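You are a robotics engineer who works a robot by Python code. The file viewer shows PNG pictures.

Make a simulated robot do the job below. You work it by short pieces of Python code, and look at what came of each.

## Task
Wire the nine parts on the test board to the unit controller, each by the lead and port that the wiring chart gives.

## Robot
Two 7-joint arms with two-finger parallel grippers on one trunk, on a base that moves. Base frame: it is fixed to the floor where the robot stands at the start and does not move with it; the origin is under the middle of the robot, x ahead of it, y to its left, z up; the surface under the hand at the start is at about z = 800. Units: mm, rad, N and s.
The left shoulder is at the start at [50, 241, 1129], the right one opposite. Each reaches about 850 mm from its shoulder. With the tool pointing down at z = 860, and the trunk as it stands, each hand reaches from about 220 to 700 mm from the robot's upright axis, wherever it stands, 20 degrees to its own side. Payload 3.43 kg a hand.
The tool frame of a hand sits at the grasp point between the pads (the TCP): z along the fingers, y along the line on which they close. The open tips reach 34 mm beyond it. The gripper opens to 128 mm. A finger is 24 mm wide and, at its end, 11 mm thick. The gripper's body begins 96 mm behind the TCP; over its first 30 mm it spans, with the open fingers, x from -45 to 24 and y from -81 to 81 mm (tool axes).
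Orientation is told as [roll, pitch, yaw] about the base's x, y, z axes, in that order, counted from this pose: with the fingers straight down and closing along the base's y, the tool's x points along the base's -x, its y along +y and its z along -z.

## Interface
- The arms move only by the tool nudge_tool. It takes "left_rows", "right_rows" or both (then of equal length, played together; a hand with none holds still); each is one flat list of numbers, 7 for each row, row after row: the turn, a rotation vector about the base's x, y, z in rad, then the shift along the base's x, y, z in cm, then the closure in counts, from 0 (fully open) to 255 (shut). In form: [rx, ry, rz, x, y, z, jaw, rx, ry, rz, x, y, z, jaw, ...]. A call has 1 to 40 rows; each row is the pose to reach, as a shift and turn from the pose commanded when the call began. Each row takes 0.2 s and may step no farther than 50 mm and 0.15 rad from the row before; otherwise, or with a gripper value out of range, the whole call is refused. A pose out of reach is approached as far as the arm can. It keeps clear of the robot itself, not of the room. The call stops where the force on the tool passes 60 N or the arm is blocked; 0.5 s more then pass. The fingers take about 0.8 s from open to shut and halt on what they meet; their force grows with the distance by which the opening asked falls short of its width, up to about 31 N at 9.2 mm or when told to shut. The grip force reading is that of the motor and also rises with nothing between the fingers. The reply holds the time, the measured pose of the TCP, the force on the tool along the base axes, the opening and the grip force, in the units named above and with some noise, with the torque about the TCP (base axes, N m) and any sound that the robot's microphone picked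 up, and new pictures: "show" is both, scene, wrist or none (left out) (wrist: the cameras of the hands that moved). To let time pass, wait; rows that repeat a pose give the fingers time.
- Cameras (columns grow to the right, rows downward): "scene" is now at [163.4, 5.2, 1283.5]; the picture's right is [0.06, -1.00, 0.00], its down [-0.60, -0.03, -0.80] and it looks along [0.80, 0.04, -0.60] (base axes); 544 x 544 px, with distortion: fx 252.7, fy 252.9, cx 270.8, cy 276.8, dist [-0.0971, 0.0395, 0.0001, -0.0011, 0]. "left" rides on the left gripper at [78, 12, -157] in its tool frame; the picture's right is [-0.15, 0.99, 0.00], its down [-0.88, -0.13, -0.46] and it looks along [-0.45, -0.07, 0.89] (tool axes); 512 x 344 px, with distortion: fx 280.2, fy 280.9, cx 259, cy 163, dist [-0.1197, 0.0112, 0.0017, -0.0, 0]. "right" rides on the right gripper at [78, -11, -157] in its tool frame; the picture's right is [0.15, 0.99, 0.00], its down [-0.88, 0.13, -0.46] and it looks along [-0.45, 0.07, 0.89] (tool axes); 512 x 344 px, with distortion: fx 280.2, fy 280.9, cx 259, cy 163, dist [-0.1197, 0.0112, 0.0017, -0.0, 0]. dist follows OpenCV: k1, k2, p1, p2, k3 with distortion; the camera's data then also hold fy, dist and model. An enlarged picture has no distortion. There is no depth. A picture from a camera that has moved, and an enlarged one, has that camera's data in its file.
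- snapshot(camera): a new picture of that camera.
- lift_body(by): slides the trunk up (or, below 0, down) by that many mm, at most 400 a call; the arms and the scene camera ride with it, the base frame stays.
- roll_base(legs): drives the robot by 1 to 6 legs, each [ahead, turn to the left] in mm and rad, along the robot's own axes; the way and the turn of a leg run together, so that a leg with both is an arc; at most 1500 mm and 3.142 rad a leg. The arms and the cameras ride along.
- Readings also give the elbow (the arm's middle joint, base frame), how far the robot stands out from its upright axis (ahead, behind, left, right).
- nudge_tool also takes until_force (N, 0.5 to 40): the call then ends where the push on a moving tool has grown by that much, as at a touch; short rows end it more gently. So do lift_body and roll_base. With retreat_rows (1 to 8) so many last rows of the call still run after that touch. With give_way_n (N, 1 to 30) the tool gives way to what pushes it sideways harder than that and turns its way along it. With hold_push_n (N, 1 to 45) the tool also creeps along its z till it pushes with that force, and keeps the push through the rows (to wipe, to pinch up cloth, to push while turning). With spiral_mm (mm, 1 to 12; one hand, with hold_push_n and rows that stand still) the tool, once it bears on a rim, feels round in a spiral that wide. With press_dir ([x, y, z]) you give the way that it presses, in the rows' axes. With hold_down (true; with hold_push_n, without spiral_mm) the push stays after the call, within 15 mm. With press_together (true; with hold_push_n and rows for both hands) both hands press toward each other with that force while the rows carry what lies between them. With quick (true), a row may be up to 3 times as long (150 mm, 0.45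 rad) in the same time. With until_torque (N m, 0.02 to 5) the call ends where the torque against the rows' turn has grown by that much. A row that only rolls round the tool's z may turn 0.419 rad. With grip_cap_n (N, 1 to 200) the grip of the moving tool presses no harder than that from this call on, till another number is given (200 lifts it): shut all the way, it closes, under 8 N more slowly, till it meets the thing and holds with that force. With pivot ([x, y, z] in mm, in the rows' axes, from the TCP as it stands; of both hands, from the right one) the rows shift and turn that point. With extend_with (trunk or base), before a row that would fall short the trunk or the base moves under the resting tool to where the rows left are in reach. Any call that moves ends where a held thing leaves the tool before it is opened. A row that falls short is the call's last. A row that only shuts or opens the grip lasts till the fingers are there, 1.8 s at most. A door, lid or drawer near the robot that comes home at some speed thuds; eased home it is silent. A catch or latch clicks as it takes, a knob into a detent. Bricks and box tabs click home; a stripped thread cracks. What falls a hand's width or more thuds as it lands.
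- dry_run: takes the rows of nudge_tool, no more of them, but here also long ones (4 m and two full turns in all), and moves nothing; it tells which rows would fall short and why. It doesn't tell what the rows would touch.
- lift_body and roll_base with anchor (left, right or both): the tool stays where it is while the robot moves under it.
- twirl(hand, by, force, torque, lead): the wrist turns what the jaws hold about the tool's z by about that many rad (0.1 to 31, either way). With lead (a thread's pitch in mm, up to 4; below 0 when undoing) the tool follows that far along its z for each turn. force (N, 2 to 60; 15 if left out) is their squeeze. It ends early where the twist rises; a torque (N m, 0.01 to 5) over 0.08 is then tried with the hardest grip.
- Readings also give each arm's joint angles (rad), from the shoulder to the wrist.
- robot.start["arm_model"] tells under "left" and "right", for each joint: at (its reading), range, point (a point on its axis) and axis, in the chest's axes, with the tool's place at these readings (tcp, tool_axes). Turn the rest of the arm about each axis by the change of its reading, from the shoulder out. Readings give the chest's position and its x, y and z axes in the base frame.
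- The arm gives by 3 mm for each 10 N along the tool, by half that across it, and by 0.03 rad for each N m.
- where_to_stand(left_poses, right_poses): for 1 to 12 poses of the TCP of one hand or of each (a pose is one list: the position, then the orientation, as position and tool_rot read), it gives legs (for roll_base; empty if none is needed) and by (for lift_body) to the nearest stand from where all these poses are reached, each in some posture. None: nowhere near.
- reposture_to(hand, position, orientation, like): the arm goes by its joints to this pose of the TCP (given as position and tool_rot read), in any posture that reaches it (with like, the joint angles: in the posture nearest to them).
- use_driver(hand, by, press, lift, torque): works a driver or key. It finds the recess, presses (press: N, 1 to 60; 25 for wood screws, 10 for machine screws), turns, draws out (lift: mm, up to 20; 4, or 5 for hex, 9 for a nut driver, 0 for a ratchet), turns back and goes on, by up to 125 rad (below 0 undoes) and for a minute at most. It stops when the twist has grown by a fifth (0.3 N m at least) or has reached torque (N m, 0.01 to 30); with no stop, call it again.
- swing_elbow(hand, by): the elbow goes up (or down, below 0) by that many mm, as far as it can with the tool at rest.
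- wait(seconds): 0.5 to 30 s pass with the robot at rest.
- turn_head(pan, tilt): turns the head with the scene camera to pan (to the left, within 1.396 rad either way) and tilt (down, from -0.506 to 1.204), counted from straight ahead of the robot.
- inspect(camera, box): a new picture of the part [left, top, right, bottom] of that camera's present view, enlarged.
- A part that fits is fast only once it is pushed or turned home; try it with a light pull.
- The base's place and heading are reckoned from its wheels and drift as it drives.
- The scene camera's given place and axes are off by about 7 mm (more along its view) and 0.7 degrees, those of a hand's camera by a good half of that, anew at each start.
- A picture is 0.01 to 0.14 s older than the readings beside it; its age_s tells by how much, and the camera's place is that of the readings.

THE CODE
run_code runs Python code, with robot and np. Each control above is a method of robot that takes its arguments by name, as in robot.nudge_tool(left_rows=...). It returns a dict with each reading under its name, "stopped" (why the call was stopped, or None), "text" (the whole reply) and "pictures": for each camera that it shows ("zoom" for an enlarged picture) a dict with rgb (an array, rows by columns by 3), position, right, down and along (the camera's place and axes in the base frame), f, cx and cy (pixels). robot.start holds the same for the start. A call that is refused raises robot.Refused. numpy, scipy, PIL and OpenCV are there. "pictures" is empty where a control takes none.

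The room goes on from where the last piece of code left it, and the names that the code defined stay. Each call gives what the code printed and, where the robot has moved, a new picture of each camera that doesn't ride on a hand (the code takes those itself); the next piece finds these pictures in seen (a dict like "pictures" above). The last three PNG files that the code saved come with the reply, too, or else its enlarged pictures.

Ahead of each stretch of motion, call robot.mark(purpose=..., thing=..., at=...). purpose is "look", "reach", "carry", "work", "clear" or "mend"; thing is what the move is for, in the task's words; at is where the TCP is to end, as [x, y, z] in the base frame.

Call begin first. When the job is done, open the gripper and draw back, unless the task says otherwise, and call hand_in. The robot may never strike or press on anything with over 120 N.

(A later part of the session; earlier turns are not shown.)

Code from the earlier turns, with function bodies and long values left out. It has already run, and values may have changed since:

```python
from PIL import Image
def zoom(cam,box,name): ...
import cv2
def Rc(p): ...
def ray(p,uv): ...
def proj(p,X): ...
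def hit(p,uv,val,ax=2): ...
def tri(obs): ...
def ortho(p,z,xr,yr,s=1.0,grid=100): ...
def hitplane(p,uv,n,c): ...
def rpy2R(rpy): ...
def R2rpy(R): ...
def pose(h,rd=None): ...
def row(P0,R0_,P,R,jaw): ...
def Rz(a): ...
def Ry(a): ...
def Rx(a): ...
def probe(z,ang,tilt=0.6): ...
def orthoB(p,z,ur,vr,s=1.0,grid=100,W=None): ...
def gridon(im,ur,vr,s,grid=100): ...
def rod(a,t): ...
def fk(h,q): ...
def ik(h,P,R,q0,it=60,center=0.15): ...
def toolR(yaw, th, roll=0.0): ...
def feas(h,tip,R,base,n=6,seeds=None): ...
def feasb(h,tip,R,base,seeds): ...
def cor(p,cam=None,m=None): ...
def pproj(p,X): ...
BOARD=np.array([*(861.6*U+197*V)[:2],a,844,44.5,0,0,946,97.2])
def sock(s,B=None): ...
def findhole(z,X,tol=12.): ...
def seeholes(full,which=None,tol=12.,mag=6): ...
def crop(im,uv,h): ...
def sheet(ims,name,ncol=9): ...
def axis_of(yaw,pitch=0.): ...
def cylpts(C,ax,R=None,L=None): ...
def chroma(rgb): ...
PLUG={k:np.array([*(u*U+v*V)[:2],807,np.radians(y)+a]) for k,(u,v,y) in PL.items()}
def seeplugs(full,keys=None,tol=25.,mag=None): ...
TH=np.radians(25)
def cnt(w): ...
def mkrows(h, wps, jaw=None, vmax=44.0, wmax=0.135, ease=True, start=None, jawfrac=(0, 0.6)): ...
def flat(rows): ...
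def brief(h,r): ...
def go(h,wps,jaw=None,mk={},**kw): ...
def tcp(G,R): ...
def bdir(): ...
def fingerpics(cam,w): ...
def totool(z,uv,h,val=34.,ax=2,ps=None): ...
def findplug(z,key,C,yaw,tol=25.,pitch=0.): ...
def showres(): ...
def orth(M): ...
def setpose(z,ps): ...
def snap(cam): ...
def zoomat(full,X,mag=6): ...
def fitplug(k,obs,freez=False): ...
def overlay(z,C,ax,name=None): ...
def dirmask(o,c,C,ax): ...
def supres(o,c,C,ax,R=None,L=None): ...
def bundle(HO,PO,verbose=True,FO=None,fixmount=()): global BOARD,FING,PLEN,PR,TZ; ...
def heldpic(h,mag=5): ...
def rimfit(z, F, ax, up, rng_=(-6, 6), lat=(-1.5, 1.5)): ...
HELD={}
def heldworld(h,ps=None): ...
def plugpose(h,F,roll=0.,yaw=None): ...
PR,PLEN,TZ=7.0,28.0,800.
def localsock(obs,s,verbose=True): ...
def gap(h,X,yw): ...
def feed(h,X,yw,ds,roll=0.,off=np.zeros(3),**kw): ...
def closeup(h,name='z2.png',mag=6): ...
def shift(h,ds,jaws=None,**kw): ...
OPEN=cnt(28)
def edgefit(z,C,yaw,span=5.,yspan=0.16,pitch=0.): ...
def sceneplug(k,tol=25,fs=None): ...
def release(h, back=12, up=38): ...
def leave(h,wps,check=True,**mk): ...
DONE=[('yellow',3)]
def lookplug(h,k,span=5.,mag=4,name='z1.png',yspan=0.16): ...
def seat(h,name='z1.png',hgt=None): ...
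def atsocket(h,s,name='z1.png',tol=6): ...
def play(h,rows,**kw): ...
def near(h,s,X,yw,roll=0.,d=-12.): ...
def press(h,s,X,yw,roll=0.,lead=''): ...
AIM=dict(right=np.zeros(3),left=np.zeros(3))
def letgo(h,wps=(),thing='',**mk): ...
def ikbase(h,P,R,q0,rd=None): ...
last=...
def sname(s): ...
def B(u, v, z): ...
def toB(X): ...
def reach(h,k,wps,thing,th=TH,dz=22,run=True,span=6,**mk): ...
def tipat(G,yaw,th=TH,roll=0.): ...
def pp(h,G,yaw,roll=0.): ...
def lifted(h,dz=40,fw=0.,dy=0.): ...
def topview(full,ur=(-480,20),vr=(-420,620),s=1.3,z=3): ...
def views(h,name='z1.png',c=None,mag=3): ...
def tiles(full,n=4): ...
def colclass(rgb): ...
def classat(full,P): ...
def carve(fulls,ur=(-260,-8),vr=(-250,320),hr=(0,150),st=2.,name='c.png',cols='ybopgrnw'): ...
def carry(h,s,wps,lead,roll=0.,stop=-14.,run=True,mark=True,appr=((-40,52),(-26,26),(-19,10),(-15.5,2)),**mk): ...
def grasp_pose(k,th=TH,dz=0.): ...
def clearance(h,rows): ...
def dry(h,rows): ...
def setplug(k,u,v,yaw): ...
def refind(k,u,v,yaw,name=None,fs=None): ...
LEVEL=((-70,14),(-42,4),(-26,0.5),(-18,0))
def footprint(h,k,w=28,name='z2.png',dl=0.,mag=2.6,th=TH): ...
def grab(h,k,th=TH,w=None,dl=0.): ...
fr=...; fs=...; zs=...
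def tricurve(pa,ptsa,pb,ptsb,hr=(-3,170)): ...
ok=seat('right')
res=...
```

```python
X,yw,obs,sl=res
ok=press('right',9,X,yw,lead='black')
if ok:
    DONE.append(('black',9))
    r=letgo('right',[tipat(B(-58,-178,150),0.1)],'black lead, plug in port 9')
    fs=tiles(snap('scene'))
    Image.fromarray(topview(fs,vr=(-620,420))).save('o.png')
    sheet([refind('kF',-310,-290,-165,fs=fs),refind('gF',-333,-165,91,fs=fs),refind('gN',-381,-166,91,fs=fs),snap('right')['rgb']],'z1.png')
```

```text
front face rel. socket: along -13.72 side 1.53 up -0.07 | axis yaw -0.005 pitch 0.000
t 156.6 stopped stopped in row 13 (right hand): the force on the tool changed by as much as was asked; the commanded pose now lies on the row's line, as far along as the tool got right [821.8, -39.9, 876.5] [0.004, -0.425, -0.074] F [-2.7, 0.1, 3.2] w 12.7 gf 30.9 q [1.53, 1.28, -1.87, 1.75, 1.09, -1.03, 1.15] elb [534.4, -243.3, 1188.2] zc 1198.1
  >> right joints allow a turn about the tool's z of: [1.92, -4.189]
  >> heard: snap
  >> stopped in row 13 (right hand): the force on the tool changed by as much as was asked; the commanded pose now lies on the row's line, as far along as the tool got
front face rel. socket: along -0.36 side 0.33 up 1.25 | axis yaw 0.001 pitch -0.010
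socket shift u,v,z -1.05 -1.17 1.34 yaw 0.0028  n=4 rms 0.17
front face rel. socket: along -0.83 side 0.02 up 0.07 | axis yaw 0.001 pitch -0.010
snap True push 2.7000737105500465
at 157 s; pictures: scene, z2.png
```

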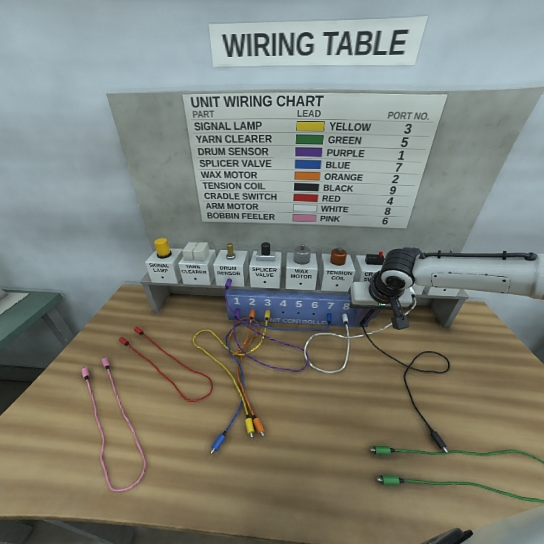

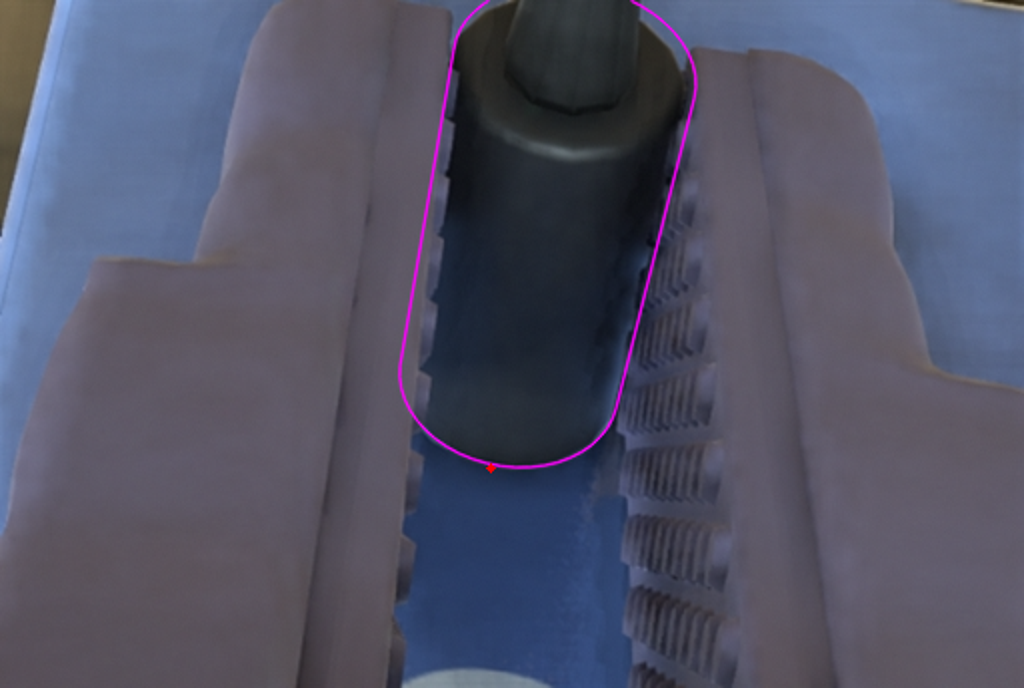

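```python
def tug(h,s,yw):
    u=axis_of(yw);f=-np.array(last[h+'_force'])@u;b=np.clip(f/1.8,0,9)+2.2
    r=shift(h,[-0.55*b*u,-b*u,-b*u,-b*u]);fm=np.array(r[h+'_mean force'])@u
    fr=closeup(h);obs=seeholes(fr,tol=6)
    if len(obs)>=2: X2,yw2=localsock(obs,s);g=gap(h,X2,yw2)
    else: g=gap(h,LASTX,yw)
    print('pushed %.1f N, pull %.1f N (last %.1f), depth %.2f'%(f,fm,np.array(r[h+'_force'])@u,g[0]))
    return g[0]>-2.2 and fm>0.8
def press(h,s,X,yw,roll=0.,lead=''):
    global LASTX;LASTX=X
    robot.mark(purpose='work',thing='%s lead, press plug into %s and try it'%(lead,sname(s)),at=[float(x) for x in plugpose(h,X,roll,yw)[0]])
    g=gap(h,X,yw);d0=g[0]+1.0
    r=feed(h,X,yw,list(np.linspace(d0,5.5,int(round((5.5-d0)/1.5))+1)),roll,AIM[h],until_force=16)
    if not('snap' in r['text'] or 'click' in r['text']):
        fr=closeup(h);obs=seeholes(fr,tol=6)
        if len(obs)>=2: X2,yw2=localsock(obs,s);gap(h,X2,yw2)
        print('no snap');return False
    return tug(h,s,yw)
ok=tug('right',9,yw)
if ok:
    DONE.append(('black',9))
    r=letgo('right',[tipat(B(-58,-178,150),0.1)],'black lead, plug in port 9')
    fs=tiles(snap('scene'))
    Image.fromarray(topview(fs,vr=(-620,420))).save('o.png')
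    sheet([refind('kF',-310,-290,-165,fs=fs),refind('gF',-333,-165,91,fs=fs),refind('gN',-381,-166,91,fs=fs),snap('right')['rgb']],'z1.png')
```

```text
t 157.5 stopped None right [821.3, -39.9, 876.2] [0.005, -0.436, -0.076] F [3.7, 0.5, -1.3] w 12.7 gf 31.1 q [1.53, 1.29, -1.87, 1.77, 1.07, -1.03, 1.17] elb [533.1, -244.2, 1187.9] zc 1198.1
  >> right joints allow a turn about the tool's z of: [1.745, -4.189]
   measured - summed command [ 3.2 -0.3 -0.3]
socket shift u,v,z -0.40 -0.79 0.90 yaw 0.0028  n=3 rms 0.30
front face rel. socket: along -1.66 side -0.40 up 0.53 | axis yaw -0.000 pitch 0.001
pushed 2.7 N, pull 3.3 N (last 3.7), depth -1.66
6 every row is in reach | hand body to board 24 mm
t 159.1 stopped None right [776.0, -38.9, 980.9] [0.001, -0.436, 0.024] F [-0.3, -0.1, 0.6] w 27.8 gf 0.2 q [1.69, 1.46, -1.71, 2.02, 1.21, -1.3, 1.0] elb [490.2, -276.9, 1201.1] zc 1198.1
  >> right joints allow a turn about the tool's z of: [1.92, -4.014]
   measured - summed command [-0.3 -0.5 -0.2]
kF [-308.8 -283.6    7. ] -162.4 score 1.12
gF [-332.9 -165.     7. ] 92.2 score 1.58
gN [-380.9 -166.6    7. ] 91.9 score 1.65
at 159 s; pictures: scene, z2.png, o.png
```

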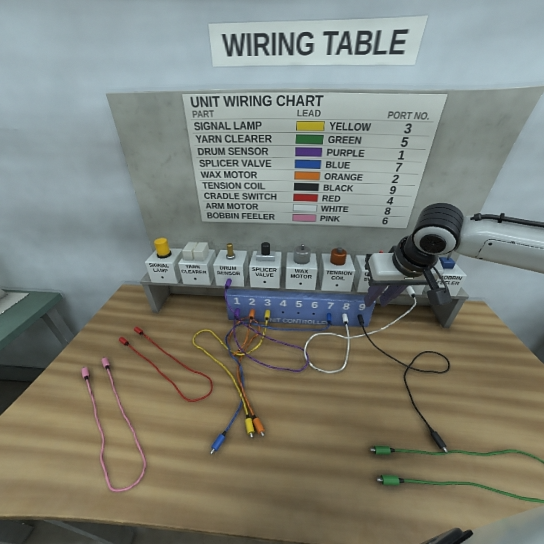

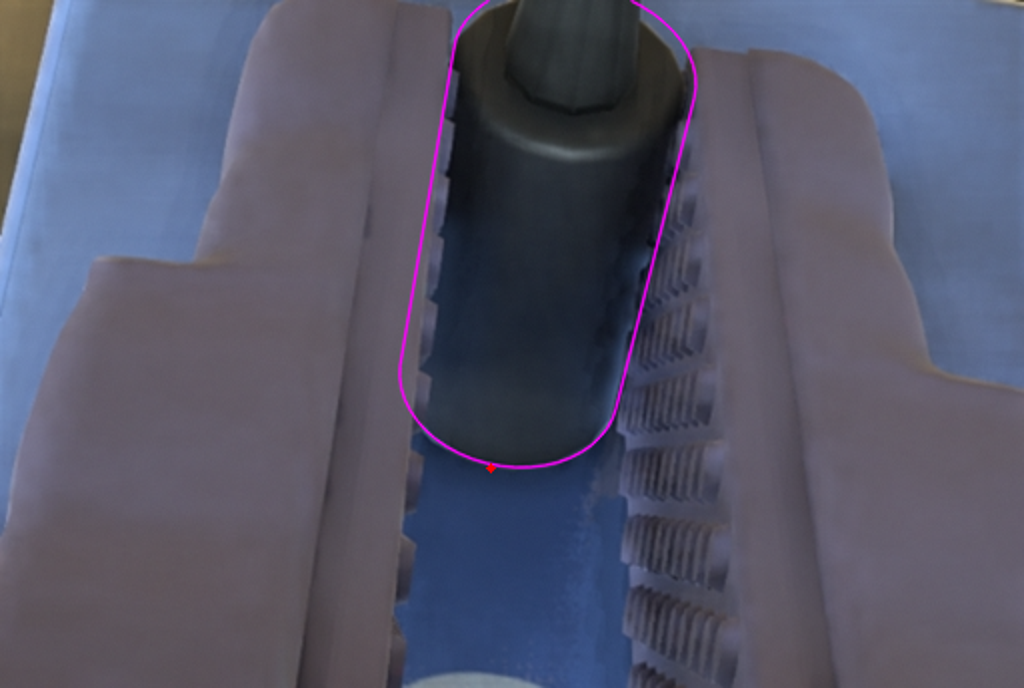

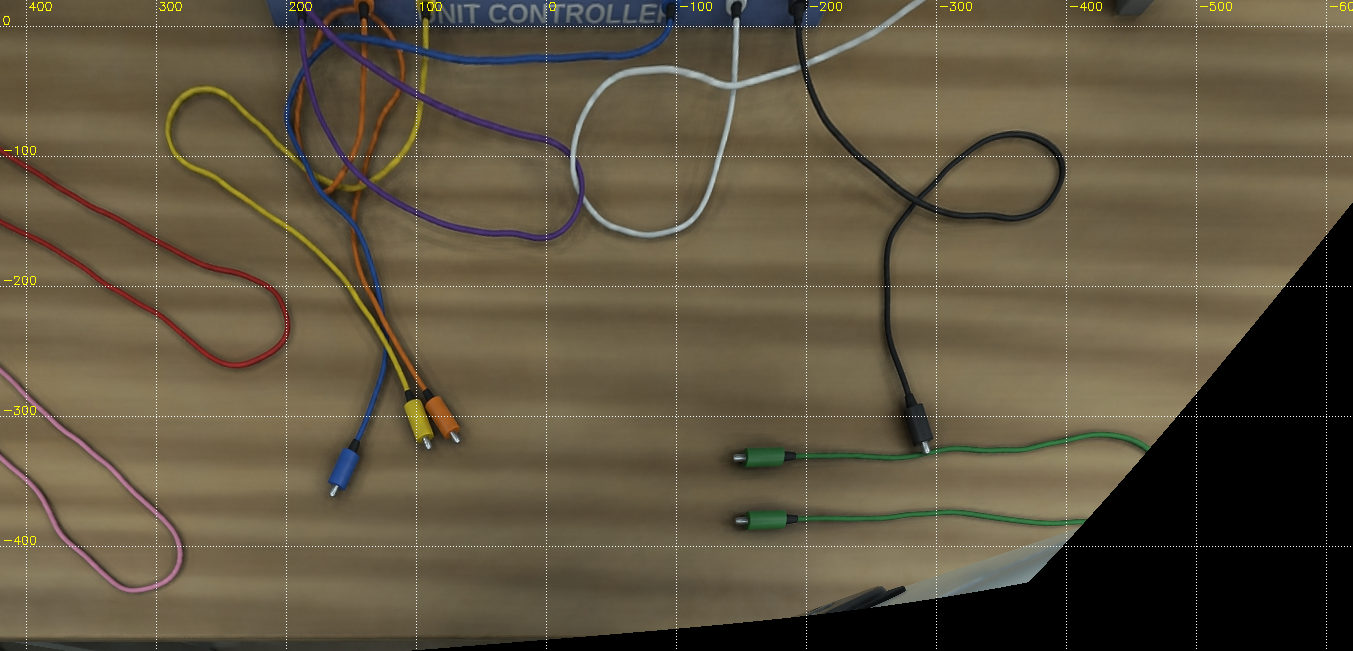

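```python
wps=[tipat(B(-150,-190,150),0.7),tipat(B(-265,-178,95),1.4)]
_=reach('right','gF',wps,'green lead, first plug',span=5)
```

```text
16 every row is in reach | hand body to board 151 mm
t 162.7 stopped None right [521.4, -20.1, 856.1] [-0.001, -0.431, 1.538] F [0.2, 0.3, 0.4] w 27.8 gf 0.0 q [1.55, 1.97, -2.12, 2.41, 1.45, -0.86, -0.77] elb [335.3, -328.6, 1186.9] zc 1197.4
  >> right joints allow a turn about the tool's z of: [3.84, -2.094]
   measured - summed command [ 0.9 -0.6 -2. ]
gF moved along -2.4 side 0.8 yaw 0.000 score 1.64 [519.9  -6.7 807. ] 87.8
at 163 s; pictures: scene, z1.png
```

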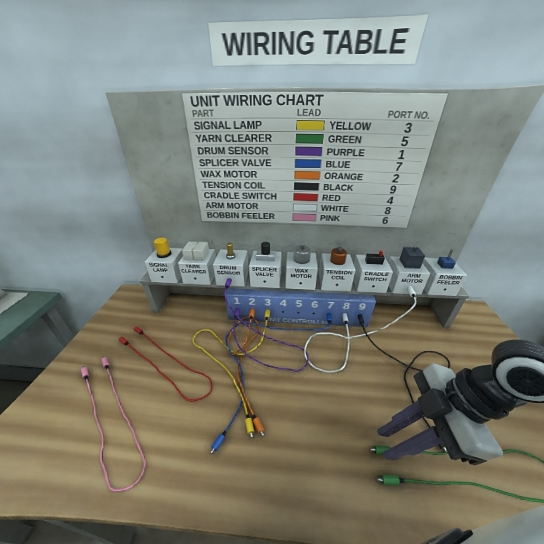

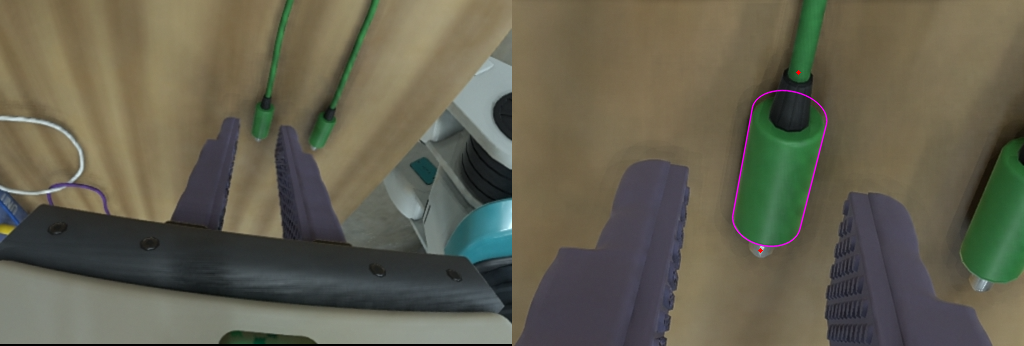

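```python
STEEP=((-30,55),(-21,27),(-17,10),(-15,2))
r=grab('right','gF');ok=seat('right');Image.fromarray(HELD['right']['im']).save('z1.png')
if ok:
    wps=[lifted('right',35,22,-0.03),pp('right',B(-275,-45,105),1.15),pp('right',B(-160,0,145),0.45),pp('right',B(-60,0,135),0.03)]
    res=carry('right',5,wps,'green',appr=STEEP,vmax=40)
```

```text
t 164.4 stopped None right [519.1, -21.9, 837.3] [-0.001, -0.441, 1.531] F [0.2, 0.1, 0.7] w 12.1 gf 31.2 q [1.52, 1.94, -2.18, 2.37, 1.41, -0.77, -0.78] elb [346.4, -329.0, 1191.1] zc 1197.5
  >> right joints allow a turn about the tool's z of: [3.84, -2.269]
   measured - summed command [ 0.7 -0.2 -0.6]
front face 16.8 mm ahead of tip centre, lateral -0.25, score 0.63, axis 0.4 above tip centre (reading 0.4)
20 right hand would fall short: row 3, 4, 5, 6, 7, 8 (row 3: joint 4 at its end (1 is at the shoulder); short by 39.0 mm and 0.14 rad; another posture of the arm reaches the last pose; with extend_with the robot looks for a place from which the rows are in reach) | hand body to board 41 mm
at 164 s; pictures: scene, z1.png
```

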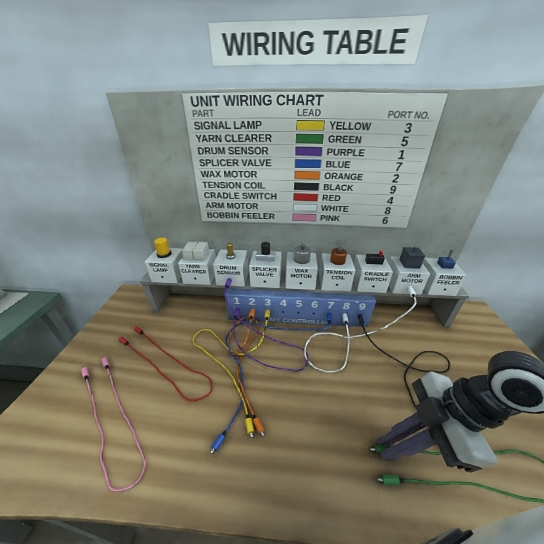

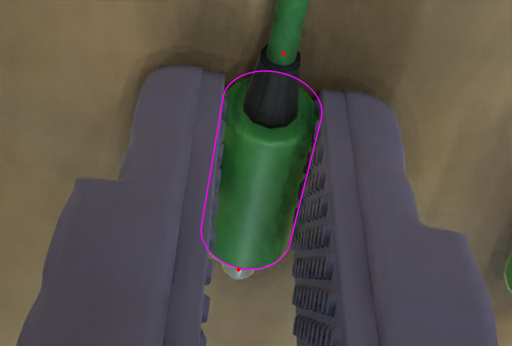

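```python
wps=[pp('right',B(-305,-145,32),1.6),pp('right',B(-235,-85,95),1.4),pp('right',B(-145,-10,145),0.65),pp('right',B(-60,0,135),0.03)]
res=carry('right',5,wps,'green',appr=STEEP,vmax=40)
```

```text
22 every row is in reach | hand body to board 41 mm
t 168.9 stopped None right [819.7, 138.8, 875.9] [-0.002, -0.444, -0.072] F [0.5, -0.1, 0.0] w 12.3 gf 31.4 q [1.55, 0.79, -1.89, 1.63, 1.06, -1.17, 1.5] elb [613.1, -118.7, 1183.6] zc 1199.6
  >> right joints allow a turn about the tool's z of: [1.571, -4.538]
   measured - summed command [ 0.3  0.4 -0.7]
[(5, 0.7), (6, 1.0)]
socket shift u,v,z -0.74 -0.77 0.41 yaw -0.0023  n=2 rms 0.14
front face rel. socket: along -13.60 side 1.39 up -0.42 | axis yaw 0.006 pitch 0.003
slip of rim: along -0.1 side 0.00 score 0.57
at 169 s; pictures: scene, z1.png
```

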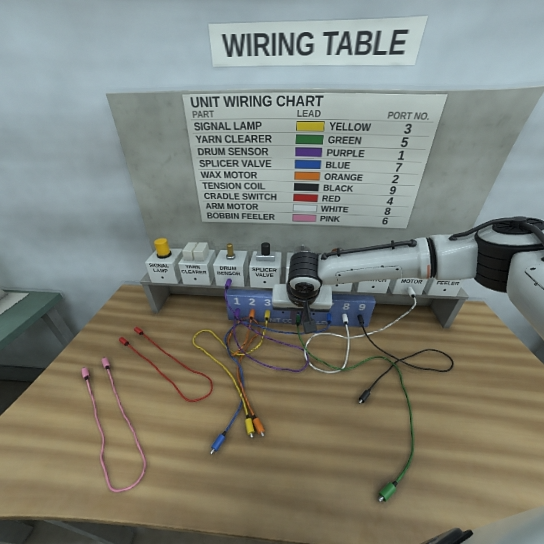

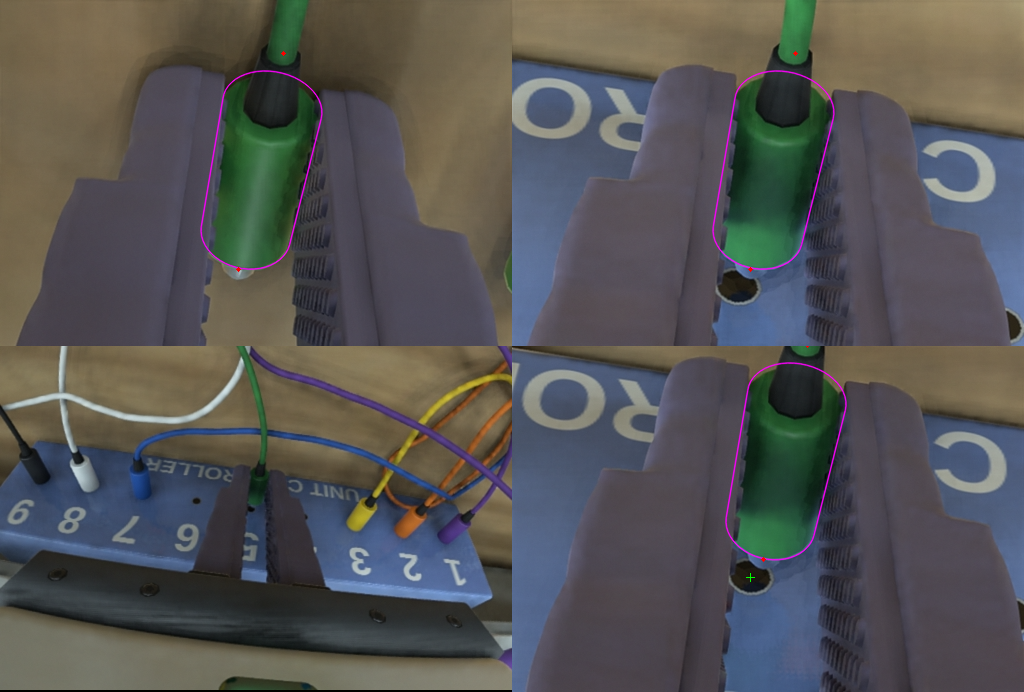

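```python
X,yw,obs,sl=res
ok=press('right',5,X,yw,lead='green')
if ok:
    DONE.append(('green',5))
    r=letgo('right',[tipat(B(-62,-10,150),0.15)],'green lead, plug in port 5')
    fs=tiles(snap('scene'))
    Image.fromarray(topview(fs,vr=(-520,600))).save('o.png')
    Image.fromarray(snap('right')['rgb']).resize((1024,688),Image.BICUBIC).save('r.png')
```

```text
front face rel. socket: along -13.60 side 1.39 up -0.42 | axis yaw 0.006 pitch 0.003
t 171.7 stopped None right [833.8, 135.3, 876.2] [-0.004, -0.422, -0.078] F [-9.9, -0.1, 1.7] w 11.7 gf 30.5 q [1.54, 0.78, -1.87, 1.55, 1.11, -1.16, 1.43] elb [614.2, -111.4, 1183.7] zc 1197.5
  >> right joints allow a turn about the tool's z of: [1.571, -4.538]
  >> heard: snap
   measured - summed command [-4.6 -0.3 -0.9]
front face rel. socket: along 0.06 side -1.26 up -0.80 | axis yaw -0.001 pitch -0.019
t 172.6 stopped None right [833.3, 135.3, 875.7] [0.0, -0.436, -0.082] F [3.2, -0.1, -0.7] w 12.1 gf 31.3 q [1.54, 0.78, -1.87, 1.57, 1.09, -1.16, 1.46] elb [615.2, -113.7, 1185.3] zc 1197.9
  >> right joints allow a turn about the tool's z of: [1.571, -4.538]
   measured - summed command [ 2.6 -0.9 -1.4]
socket shift u,v,z -0.78 -1.99 -0.32 yaw -0.0002  n=2 rms 0.04
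front face rel. socket: along 0.04 side -0.04 up -0.14 | axis yaw -0.006 pitch -0.005
pushed 9.9 N, pull 2.7 N (last 3.2), depth 0.04
6 every row is in reach | hand body to board 26 mm
t 174.3 stopped None right [785.8, 128.3, 980.9] [-0.001, -0.441, 0.079] F [0.3, -0.1, -0.8] w 28.4 gf 0.1 q [1.74, 0.95, -1.8, 1.88, 1.2, -1.32, 1.33] elb [590.7, -164.6, 1227.4] zc 1201.8
  >> right joints allow a turn about the tool's z of: [1.745, -4.363]
   measured - summed command [ 0.  -1.  -1.3]
at 174 s; pictures: scene, z2.png, o.png, r.png
```

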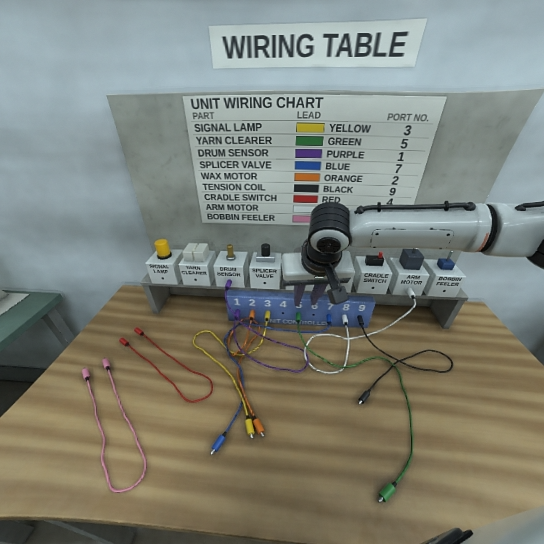

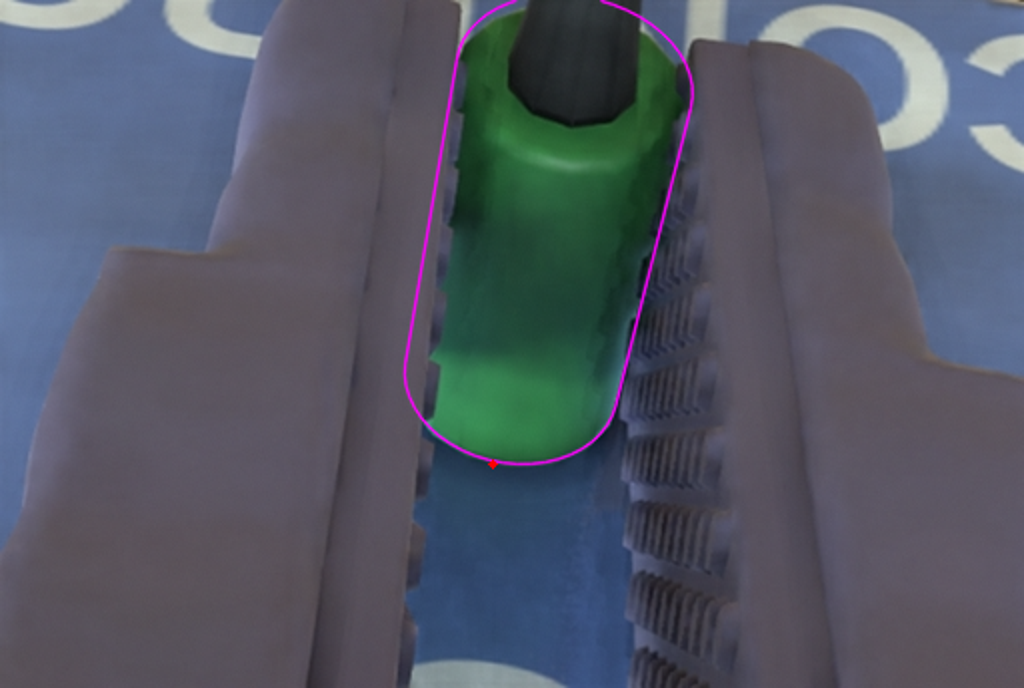

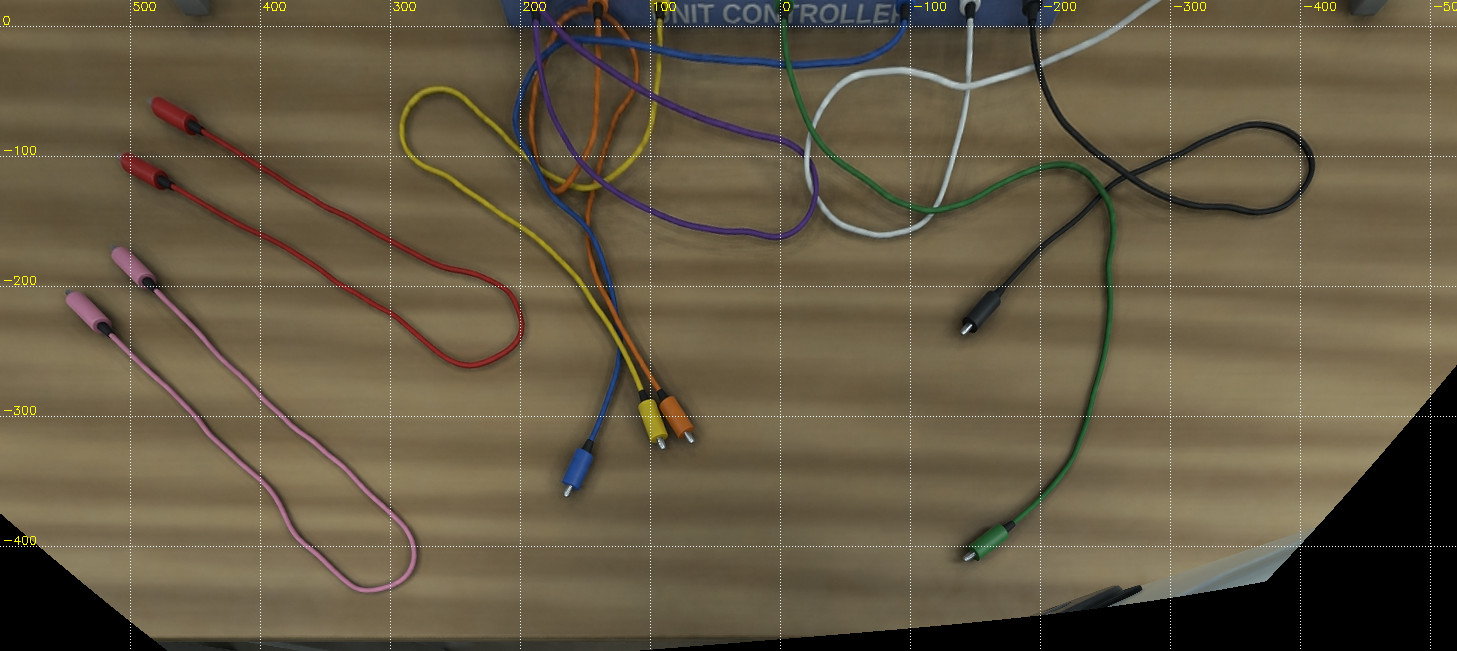

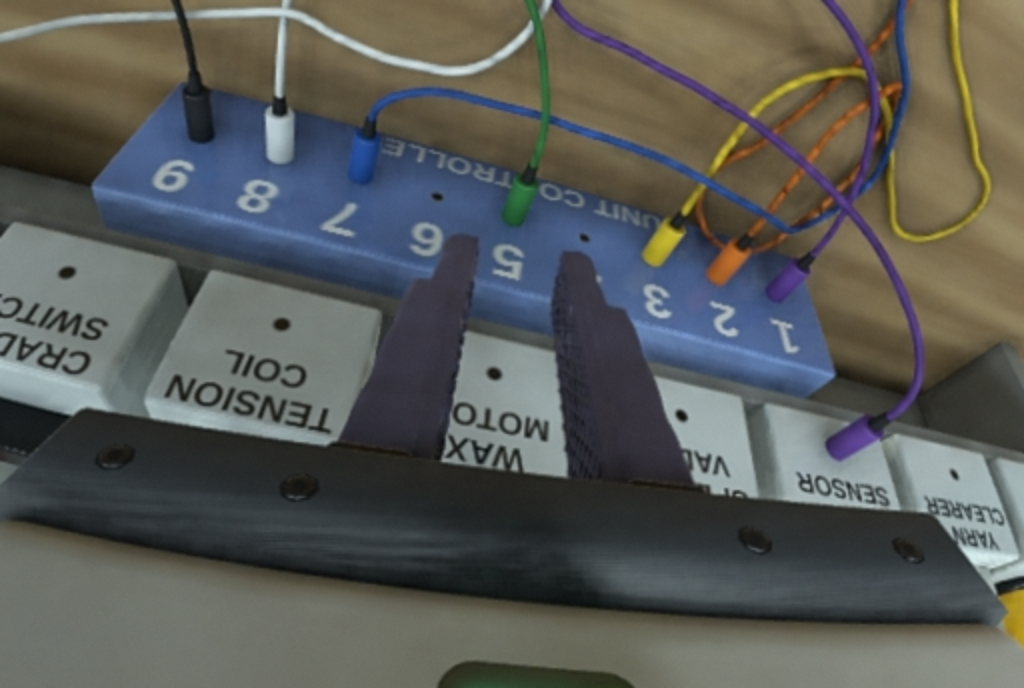

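```python
sheet([refind('gN',-400,-158,130,fs=fs)],'z2.png')
wps=[tipat(B(-160,-70,150),0.9),tipat(B(-300,-140,100),1.9)]
_=reach('right','gN',wps,'green lead, second plug',span=5)
```

```text
gN [-398.1 -157.9    7. ] 127.1 score 1.66
20 every row is in reach | hand body to board 149 mm
t 178.6 stopped None right [465.7, -5.0, 856.6] [0.006, -0.429, 2.133] F [0.0, 0.1, 0.1] w 28.4 gf 0.1 q [1.56, 1.85, -2.15, 2.44, 1.53, -1.02, -1.24] elb [378.8, -323.5, 1186.3] zc 1198.9
  >> right joints allow a turn about the tool's z of: [4.189, -1.745]
   measured - summed command [ 1.  -0.6 -2.6]
gN moved along 0.0 side 0.5 yaw 0.000 score 1.64 [455.8   7.3 807. ] 122.8
at 179 s; pictures: scene, z2.png, z1.png
```

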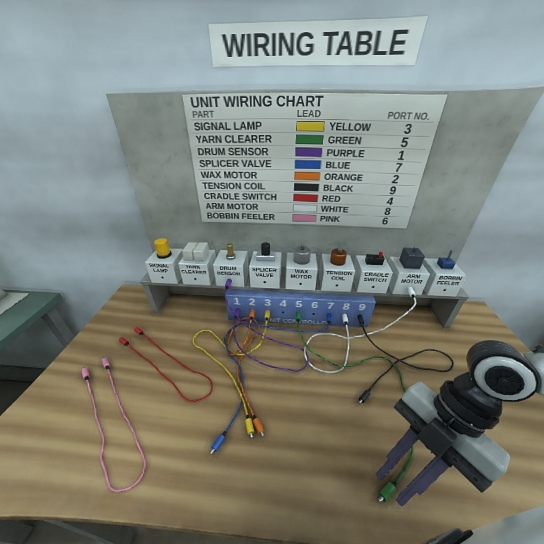

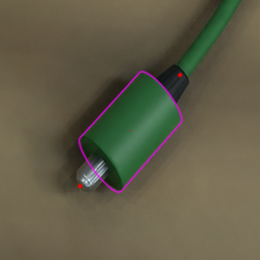

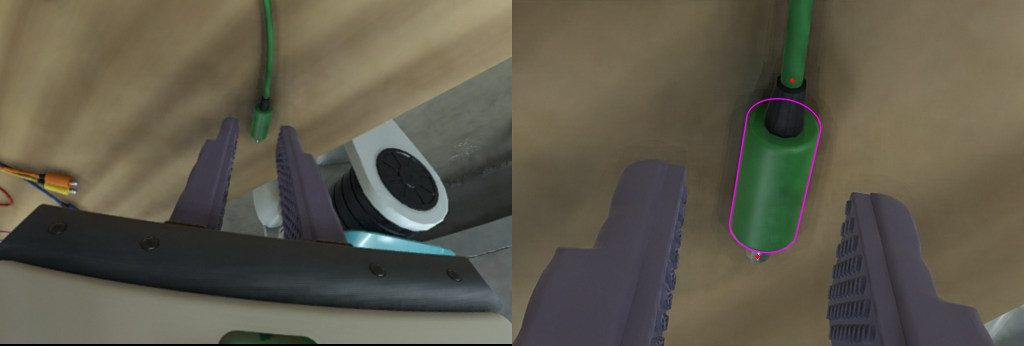

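```python
r=grab('right','gN');ok=seat('right');Image.fromarray(HELD['right']['im']).save('z1.png')
if ok:
    ro=np.radians(22)
    wps=[pp('right',B(-375,-160,35),2.2),pp('right',B(-260,-185,170),2.0),pp('right',B(-185,-130,320),1.5),pp('right',B(-205,80,300),0.6,ro*0.5),pp('right',B(-150,255,205),0.08,ro)]
    res=carry('right','yarn',wps,'green',roll=ro,appr=LEVEL,vmax=42)
```

```text
t 180.8 stopped None right [463.3, -5.0, 837.8] [-0.001, -0.437, 2.147] F [-1.6, 0.2, 0.4] w 12.4 gf 31.3 q [1.52, 1.81, -2.21, 2.4, 1.5, -0.94, -1.26] elb [390.3, -320.2, 1191.2] zc 1198.9
  >> right joints allow a turn about the tool's z of: [4.189, -1.745]
   measured - summed command [ 0.1  0.2 -0.7]
front face 16.6 mm ahead of tip centre, lateral 0.25, score 0.60, axis 0.0 above tip centre (reading 0.0)
31 every row is in reach | hand body to board 56 mm
t 187.2 stopped None right [841.9, 411.2, 979.7] [0.418, -0.404, -0.252] F [0.1, 0.5, 0.6] w 12.4 gf 30.9 q [1.58, 0.2, -1.66, 1.02, 1.25, -1.06, 1.51] elb [618.2, 65.4, 1198.7] zc 1193.6
  >> right joints allow a turn about the tool's z of: [1.571, -4.538]
   measured - summed command [ 0.7  0.6 -1.5]
[('lamp', 0.3), ('yarn', 0.7)]
socket shift u,v,z -0.52 -0.86 0.58 yaw -0.0004  n=2 rms 0.14
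front face rel. socket: along -12.78 side 1.17 up -1.36 | axis yaw -0.003 pitch 0.001
slip of rim: along -0.3 side 0.00 score 0.79
at 187 s; pictures: scene, z1.png
```

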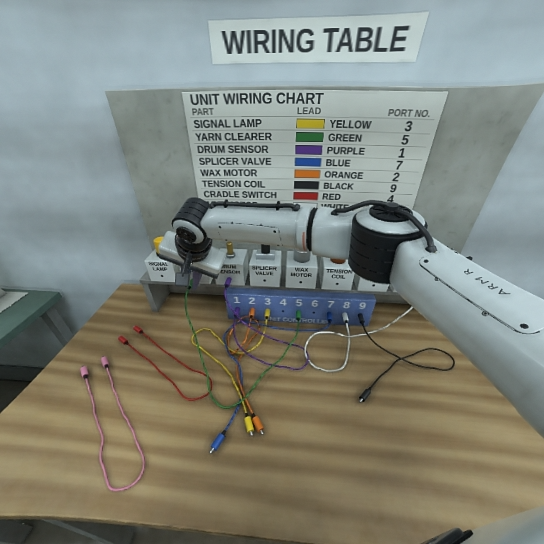

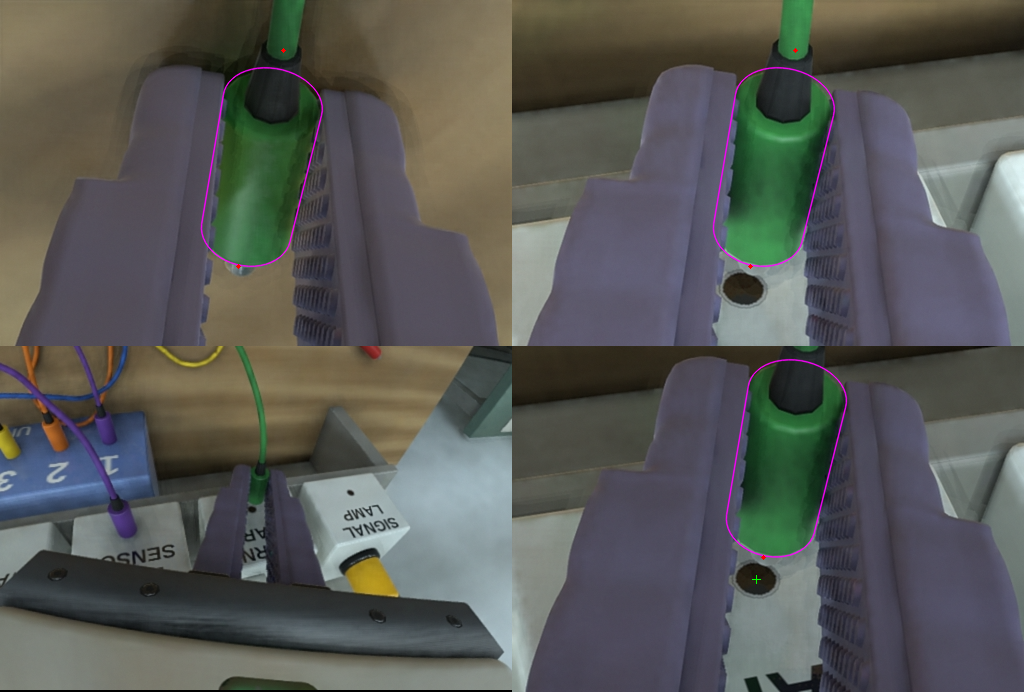

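```python
X,yw,obs,sl=res
ok=press('right','yarn',X,yw,roll=ro,lead='green')
def robotpose(x,y,z,yaw,th=TH):
    bx,by,hd=last['robot x, y, heading'];return np.array([bx,by,0])+Rz(hd)@np.array([x,y,z],float),toolR(hd+yaw,th)
if ok:
    DONE.append(('green','yarn'))
    wps=[tipat(B(-95,235,255),0.25,roll=ro*0.6),robotpose(450,-215,1120,1.45)]
    r=letgo('right',wps,'green lead, plug in the yarn clearer')
    fs=snap('scene');Image.fromarray(topview(fs,vr=(-520,600))).save('o.png')
```

```text
front face rel. socket: along -12.78 side 1.17 up -1.36 | axis yaw -0.003 pitch 0.001
t 190.3 stopped None right [855.5, 408.8, 980.3] [0.411, -0.39, -0.245] F [-8.1, -0.8, -1.4] w 12.8 gf 31.1 q [1.58, 0.18, -1.64, 0.94, 1.28, -1.06, 1.42] elb [617.0, 70.0, 1194.9] zc 1194.7
  >> right joints allow a turn about the tool's z of: [1.571, -4.363]
  >> heard: snap
   measured - summed command [-3.8  0.9 -2.2]
front face rel. socket: along 0.48 side -0.16 up -1.26 | axis yaw 0.002 pitch -0.014
t 191.1 stopped None right [855.2, 408.6, 979.8] [0.421, -0.403, -0.25] F [3.2, 2.7, -2.6] w 12.8 gf 31.4 q [1.58, 0.2, -1.64, 0.97, 1.26, -1.05, 1.45] elb [616.9, 65.3, 1193.7] zc 1194.3
  >> right joints allow a turn about the tool's z of: [1.571, -4.363]
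   measured - summed command [ 2.5  0.2 -2.7]
front face rel. socket: along 0.63 side -0.22 up -1.24 | axis yaw 0.001 pitch 0.000
pushed 8.0 N, pull 1.6 N (last 3.0), depth 0.63
20 every row is in reach | hand body to board 40 mm
t 195.5 stopped None right [675.1, 162.0, 1122.3] [-0.004, -0.438, 1.862] F [0.2, 0.0, 0.4] w 27.8 gf 0.0 q [1.74, 1.03, -1.33, 1.76, 2.0, -1.58, -0.63] elb [580.1, -184.0, 1227.8] zc 1193.4
  >> right joints allow a turn about the tool's z of: [3.665, -2.443]
   measured - summed command [ 0.7  0.5 -0.4]
at 196 s; pictures: scene, z2.png, o.png
```

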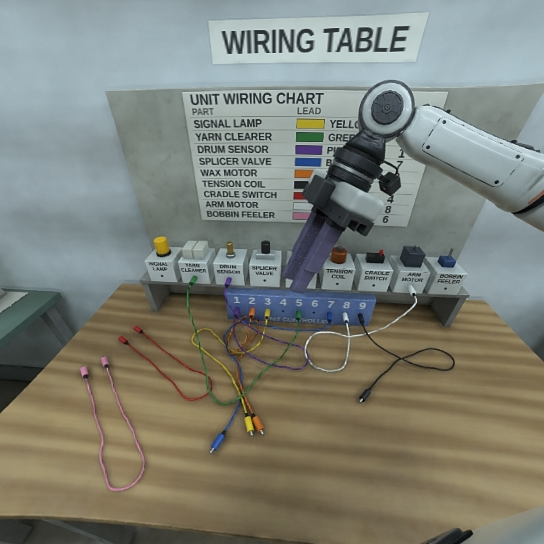

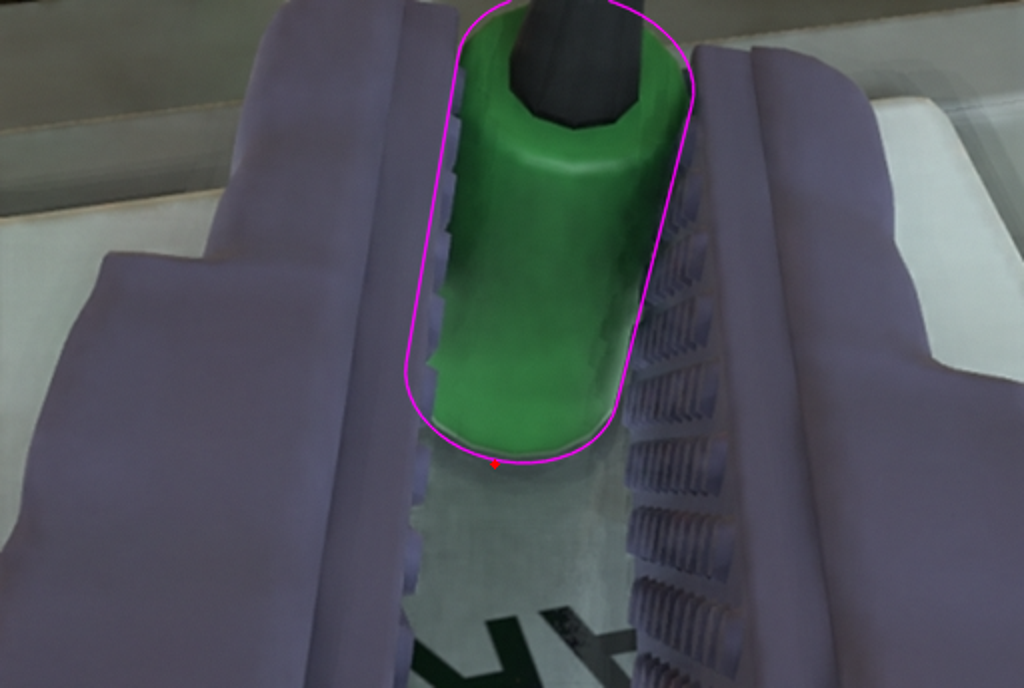

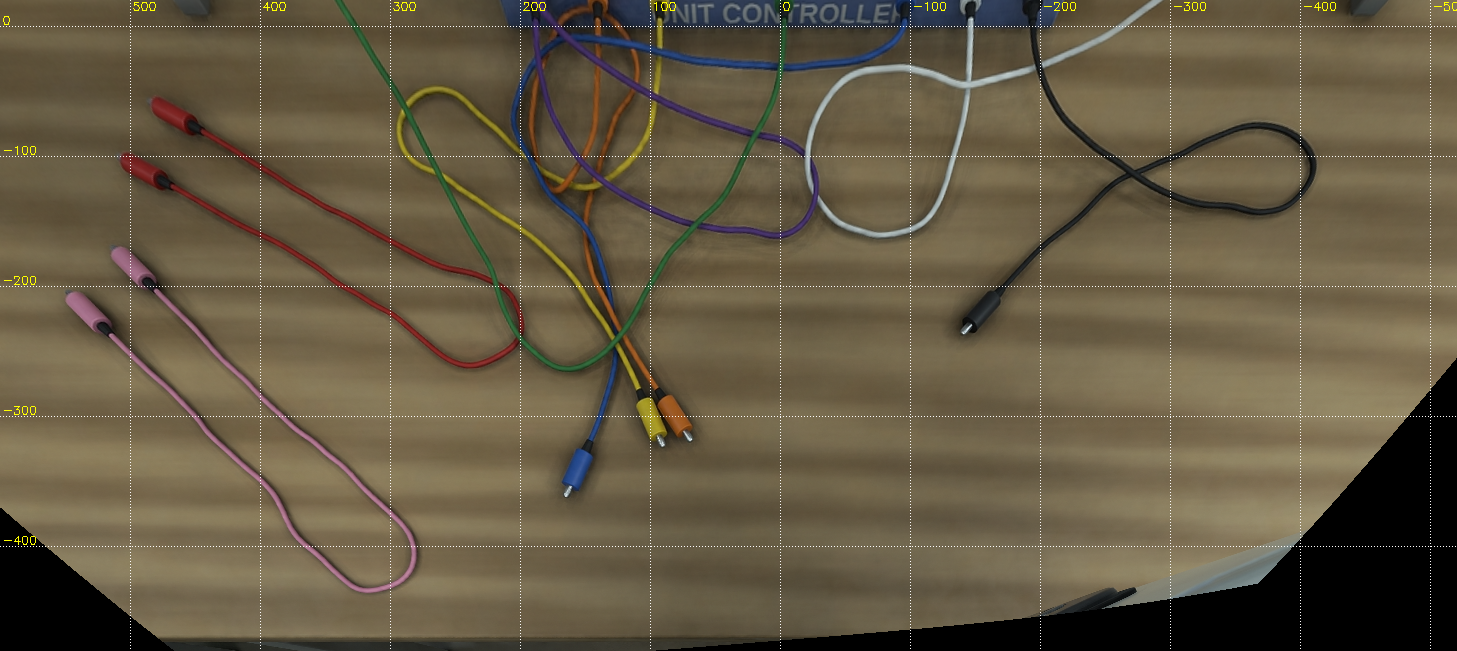

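```python
B1=BOARD.copy();PLB={k:(toB(PLUG[k]),PLUG[k][3]-BOARD[2]) for k in PLUG}
hd=last['robot x, y, heading'][2];turn=BOARD[2]+np.radians(-33)-hd;print(turn,toB([*last['robot x, y, heading'][:2],0]))
robot.mark(purpose='reach',thing='red and pink leads (face right so that the left arm reaches across)',at=[float(x) for x in grasp_pose('rF')[0]])
r=robot.roll_base(legs=[[0,float(turn)]]);print(r['stopped'])
r=robot.turn_head(pan=0.62,tilt=0.62);last=r;print(r['text'])
CUM={h:pose(h)[0].copy() for h in ('left','right')}
FL128=fingerpics('left',128);psL128=pose('left')
sheet([cv2.resize(z['rgb'],None,fx=1.5,fy=1.5,interpolation=cv2.INTER_CUBIC) for z in FL128],'f.png')
sheet([snap('left')['rgb'],snap('right')['rgb']],'z1.png')
```

```text
-1.0642790410694953 [-688.1   -8.7 -800. ]
None
time_s: 200.4
left_position: [721.0, 243.5, 1316.6]
left_tool_rot: [0.0, -0.001, -0.642]
left_force: [-0.2, -0.4, 0.2]
left_torque: [0.0, -0.03, 0.01]
left_grip_width: 127.9
left_gripper_force: 0.1
left_joint angles: [-0.269, 2.44, 0.642, 1.26, 2.353, -1.958, 0.262]
left_elbow: [539.4, 447.4, 1426.9]
right_position: [404.0, -263.5, 1122.9]
right_tool_rot: [-0.004, -0.435, 0.805]
right_force: [0.2, -0.3, 0.2]
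right_torque: [0.03, -0.03, 0.01]
right_grip_width: 27.8
right_gripper_force: 0.0
right_joint angles: [1.735, 1.033, -1.325, 1.765, 2.0, -1.581, -0.627]
right_elbow: [52.9, -349.7, 1223.0]
trunk travel left (down, up): [-365.0, 36.0]
robot x, y, heading: [176.4, 184.0, -0.645]
stands out: [511.0, 280.0, 504.0, 565.0]
chest position: [176.0, 181.4, 1193.4]
chest axes: [[0.7998, -0.6003, 0.0], [0.6003, 0.7998, 0.0], [0.0, 0.0, 1.0]]
head pan, tilt: [0.621, 0.62]
at 200 s; pictures: scene, f.png, z1.png
```

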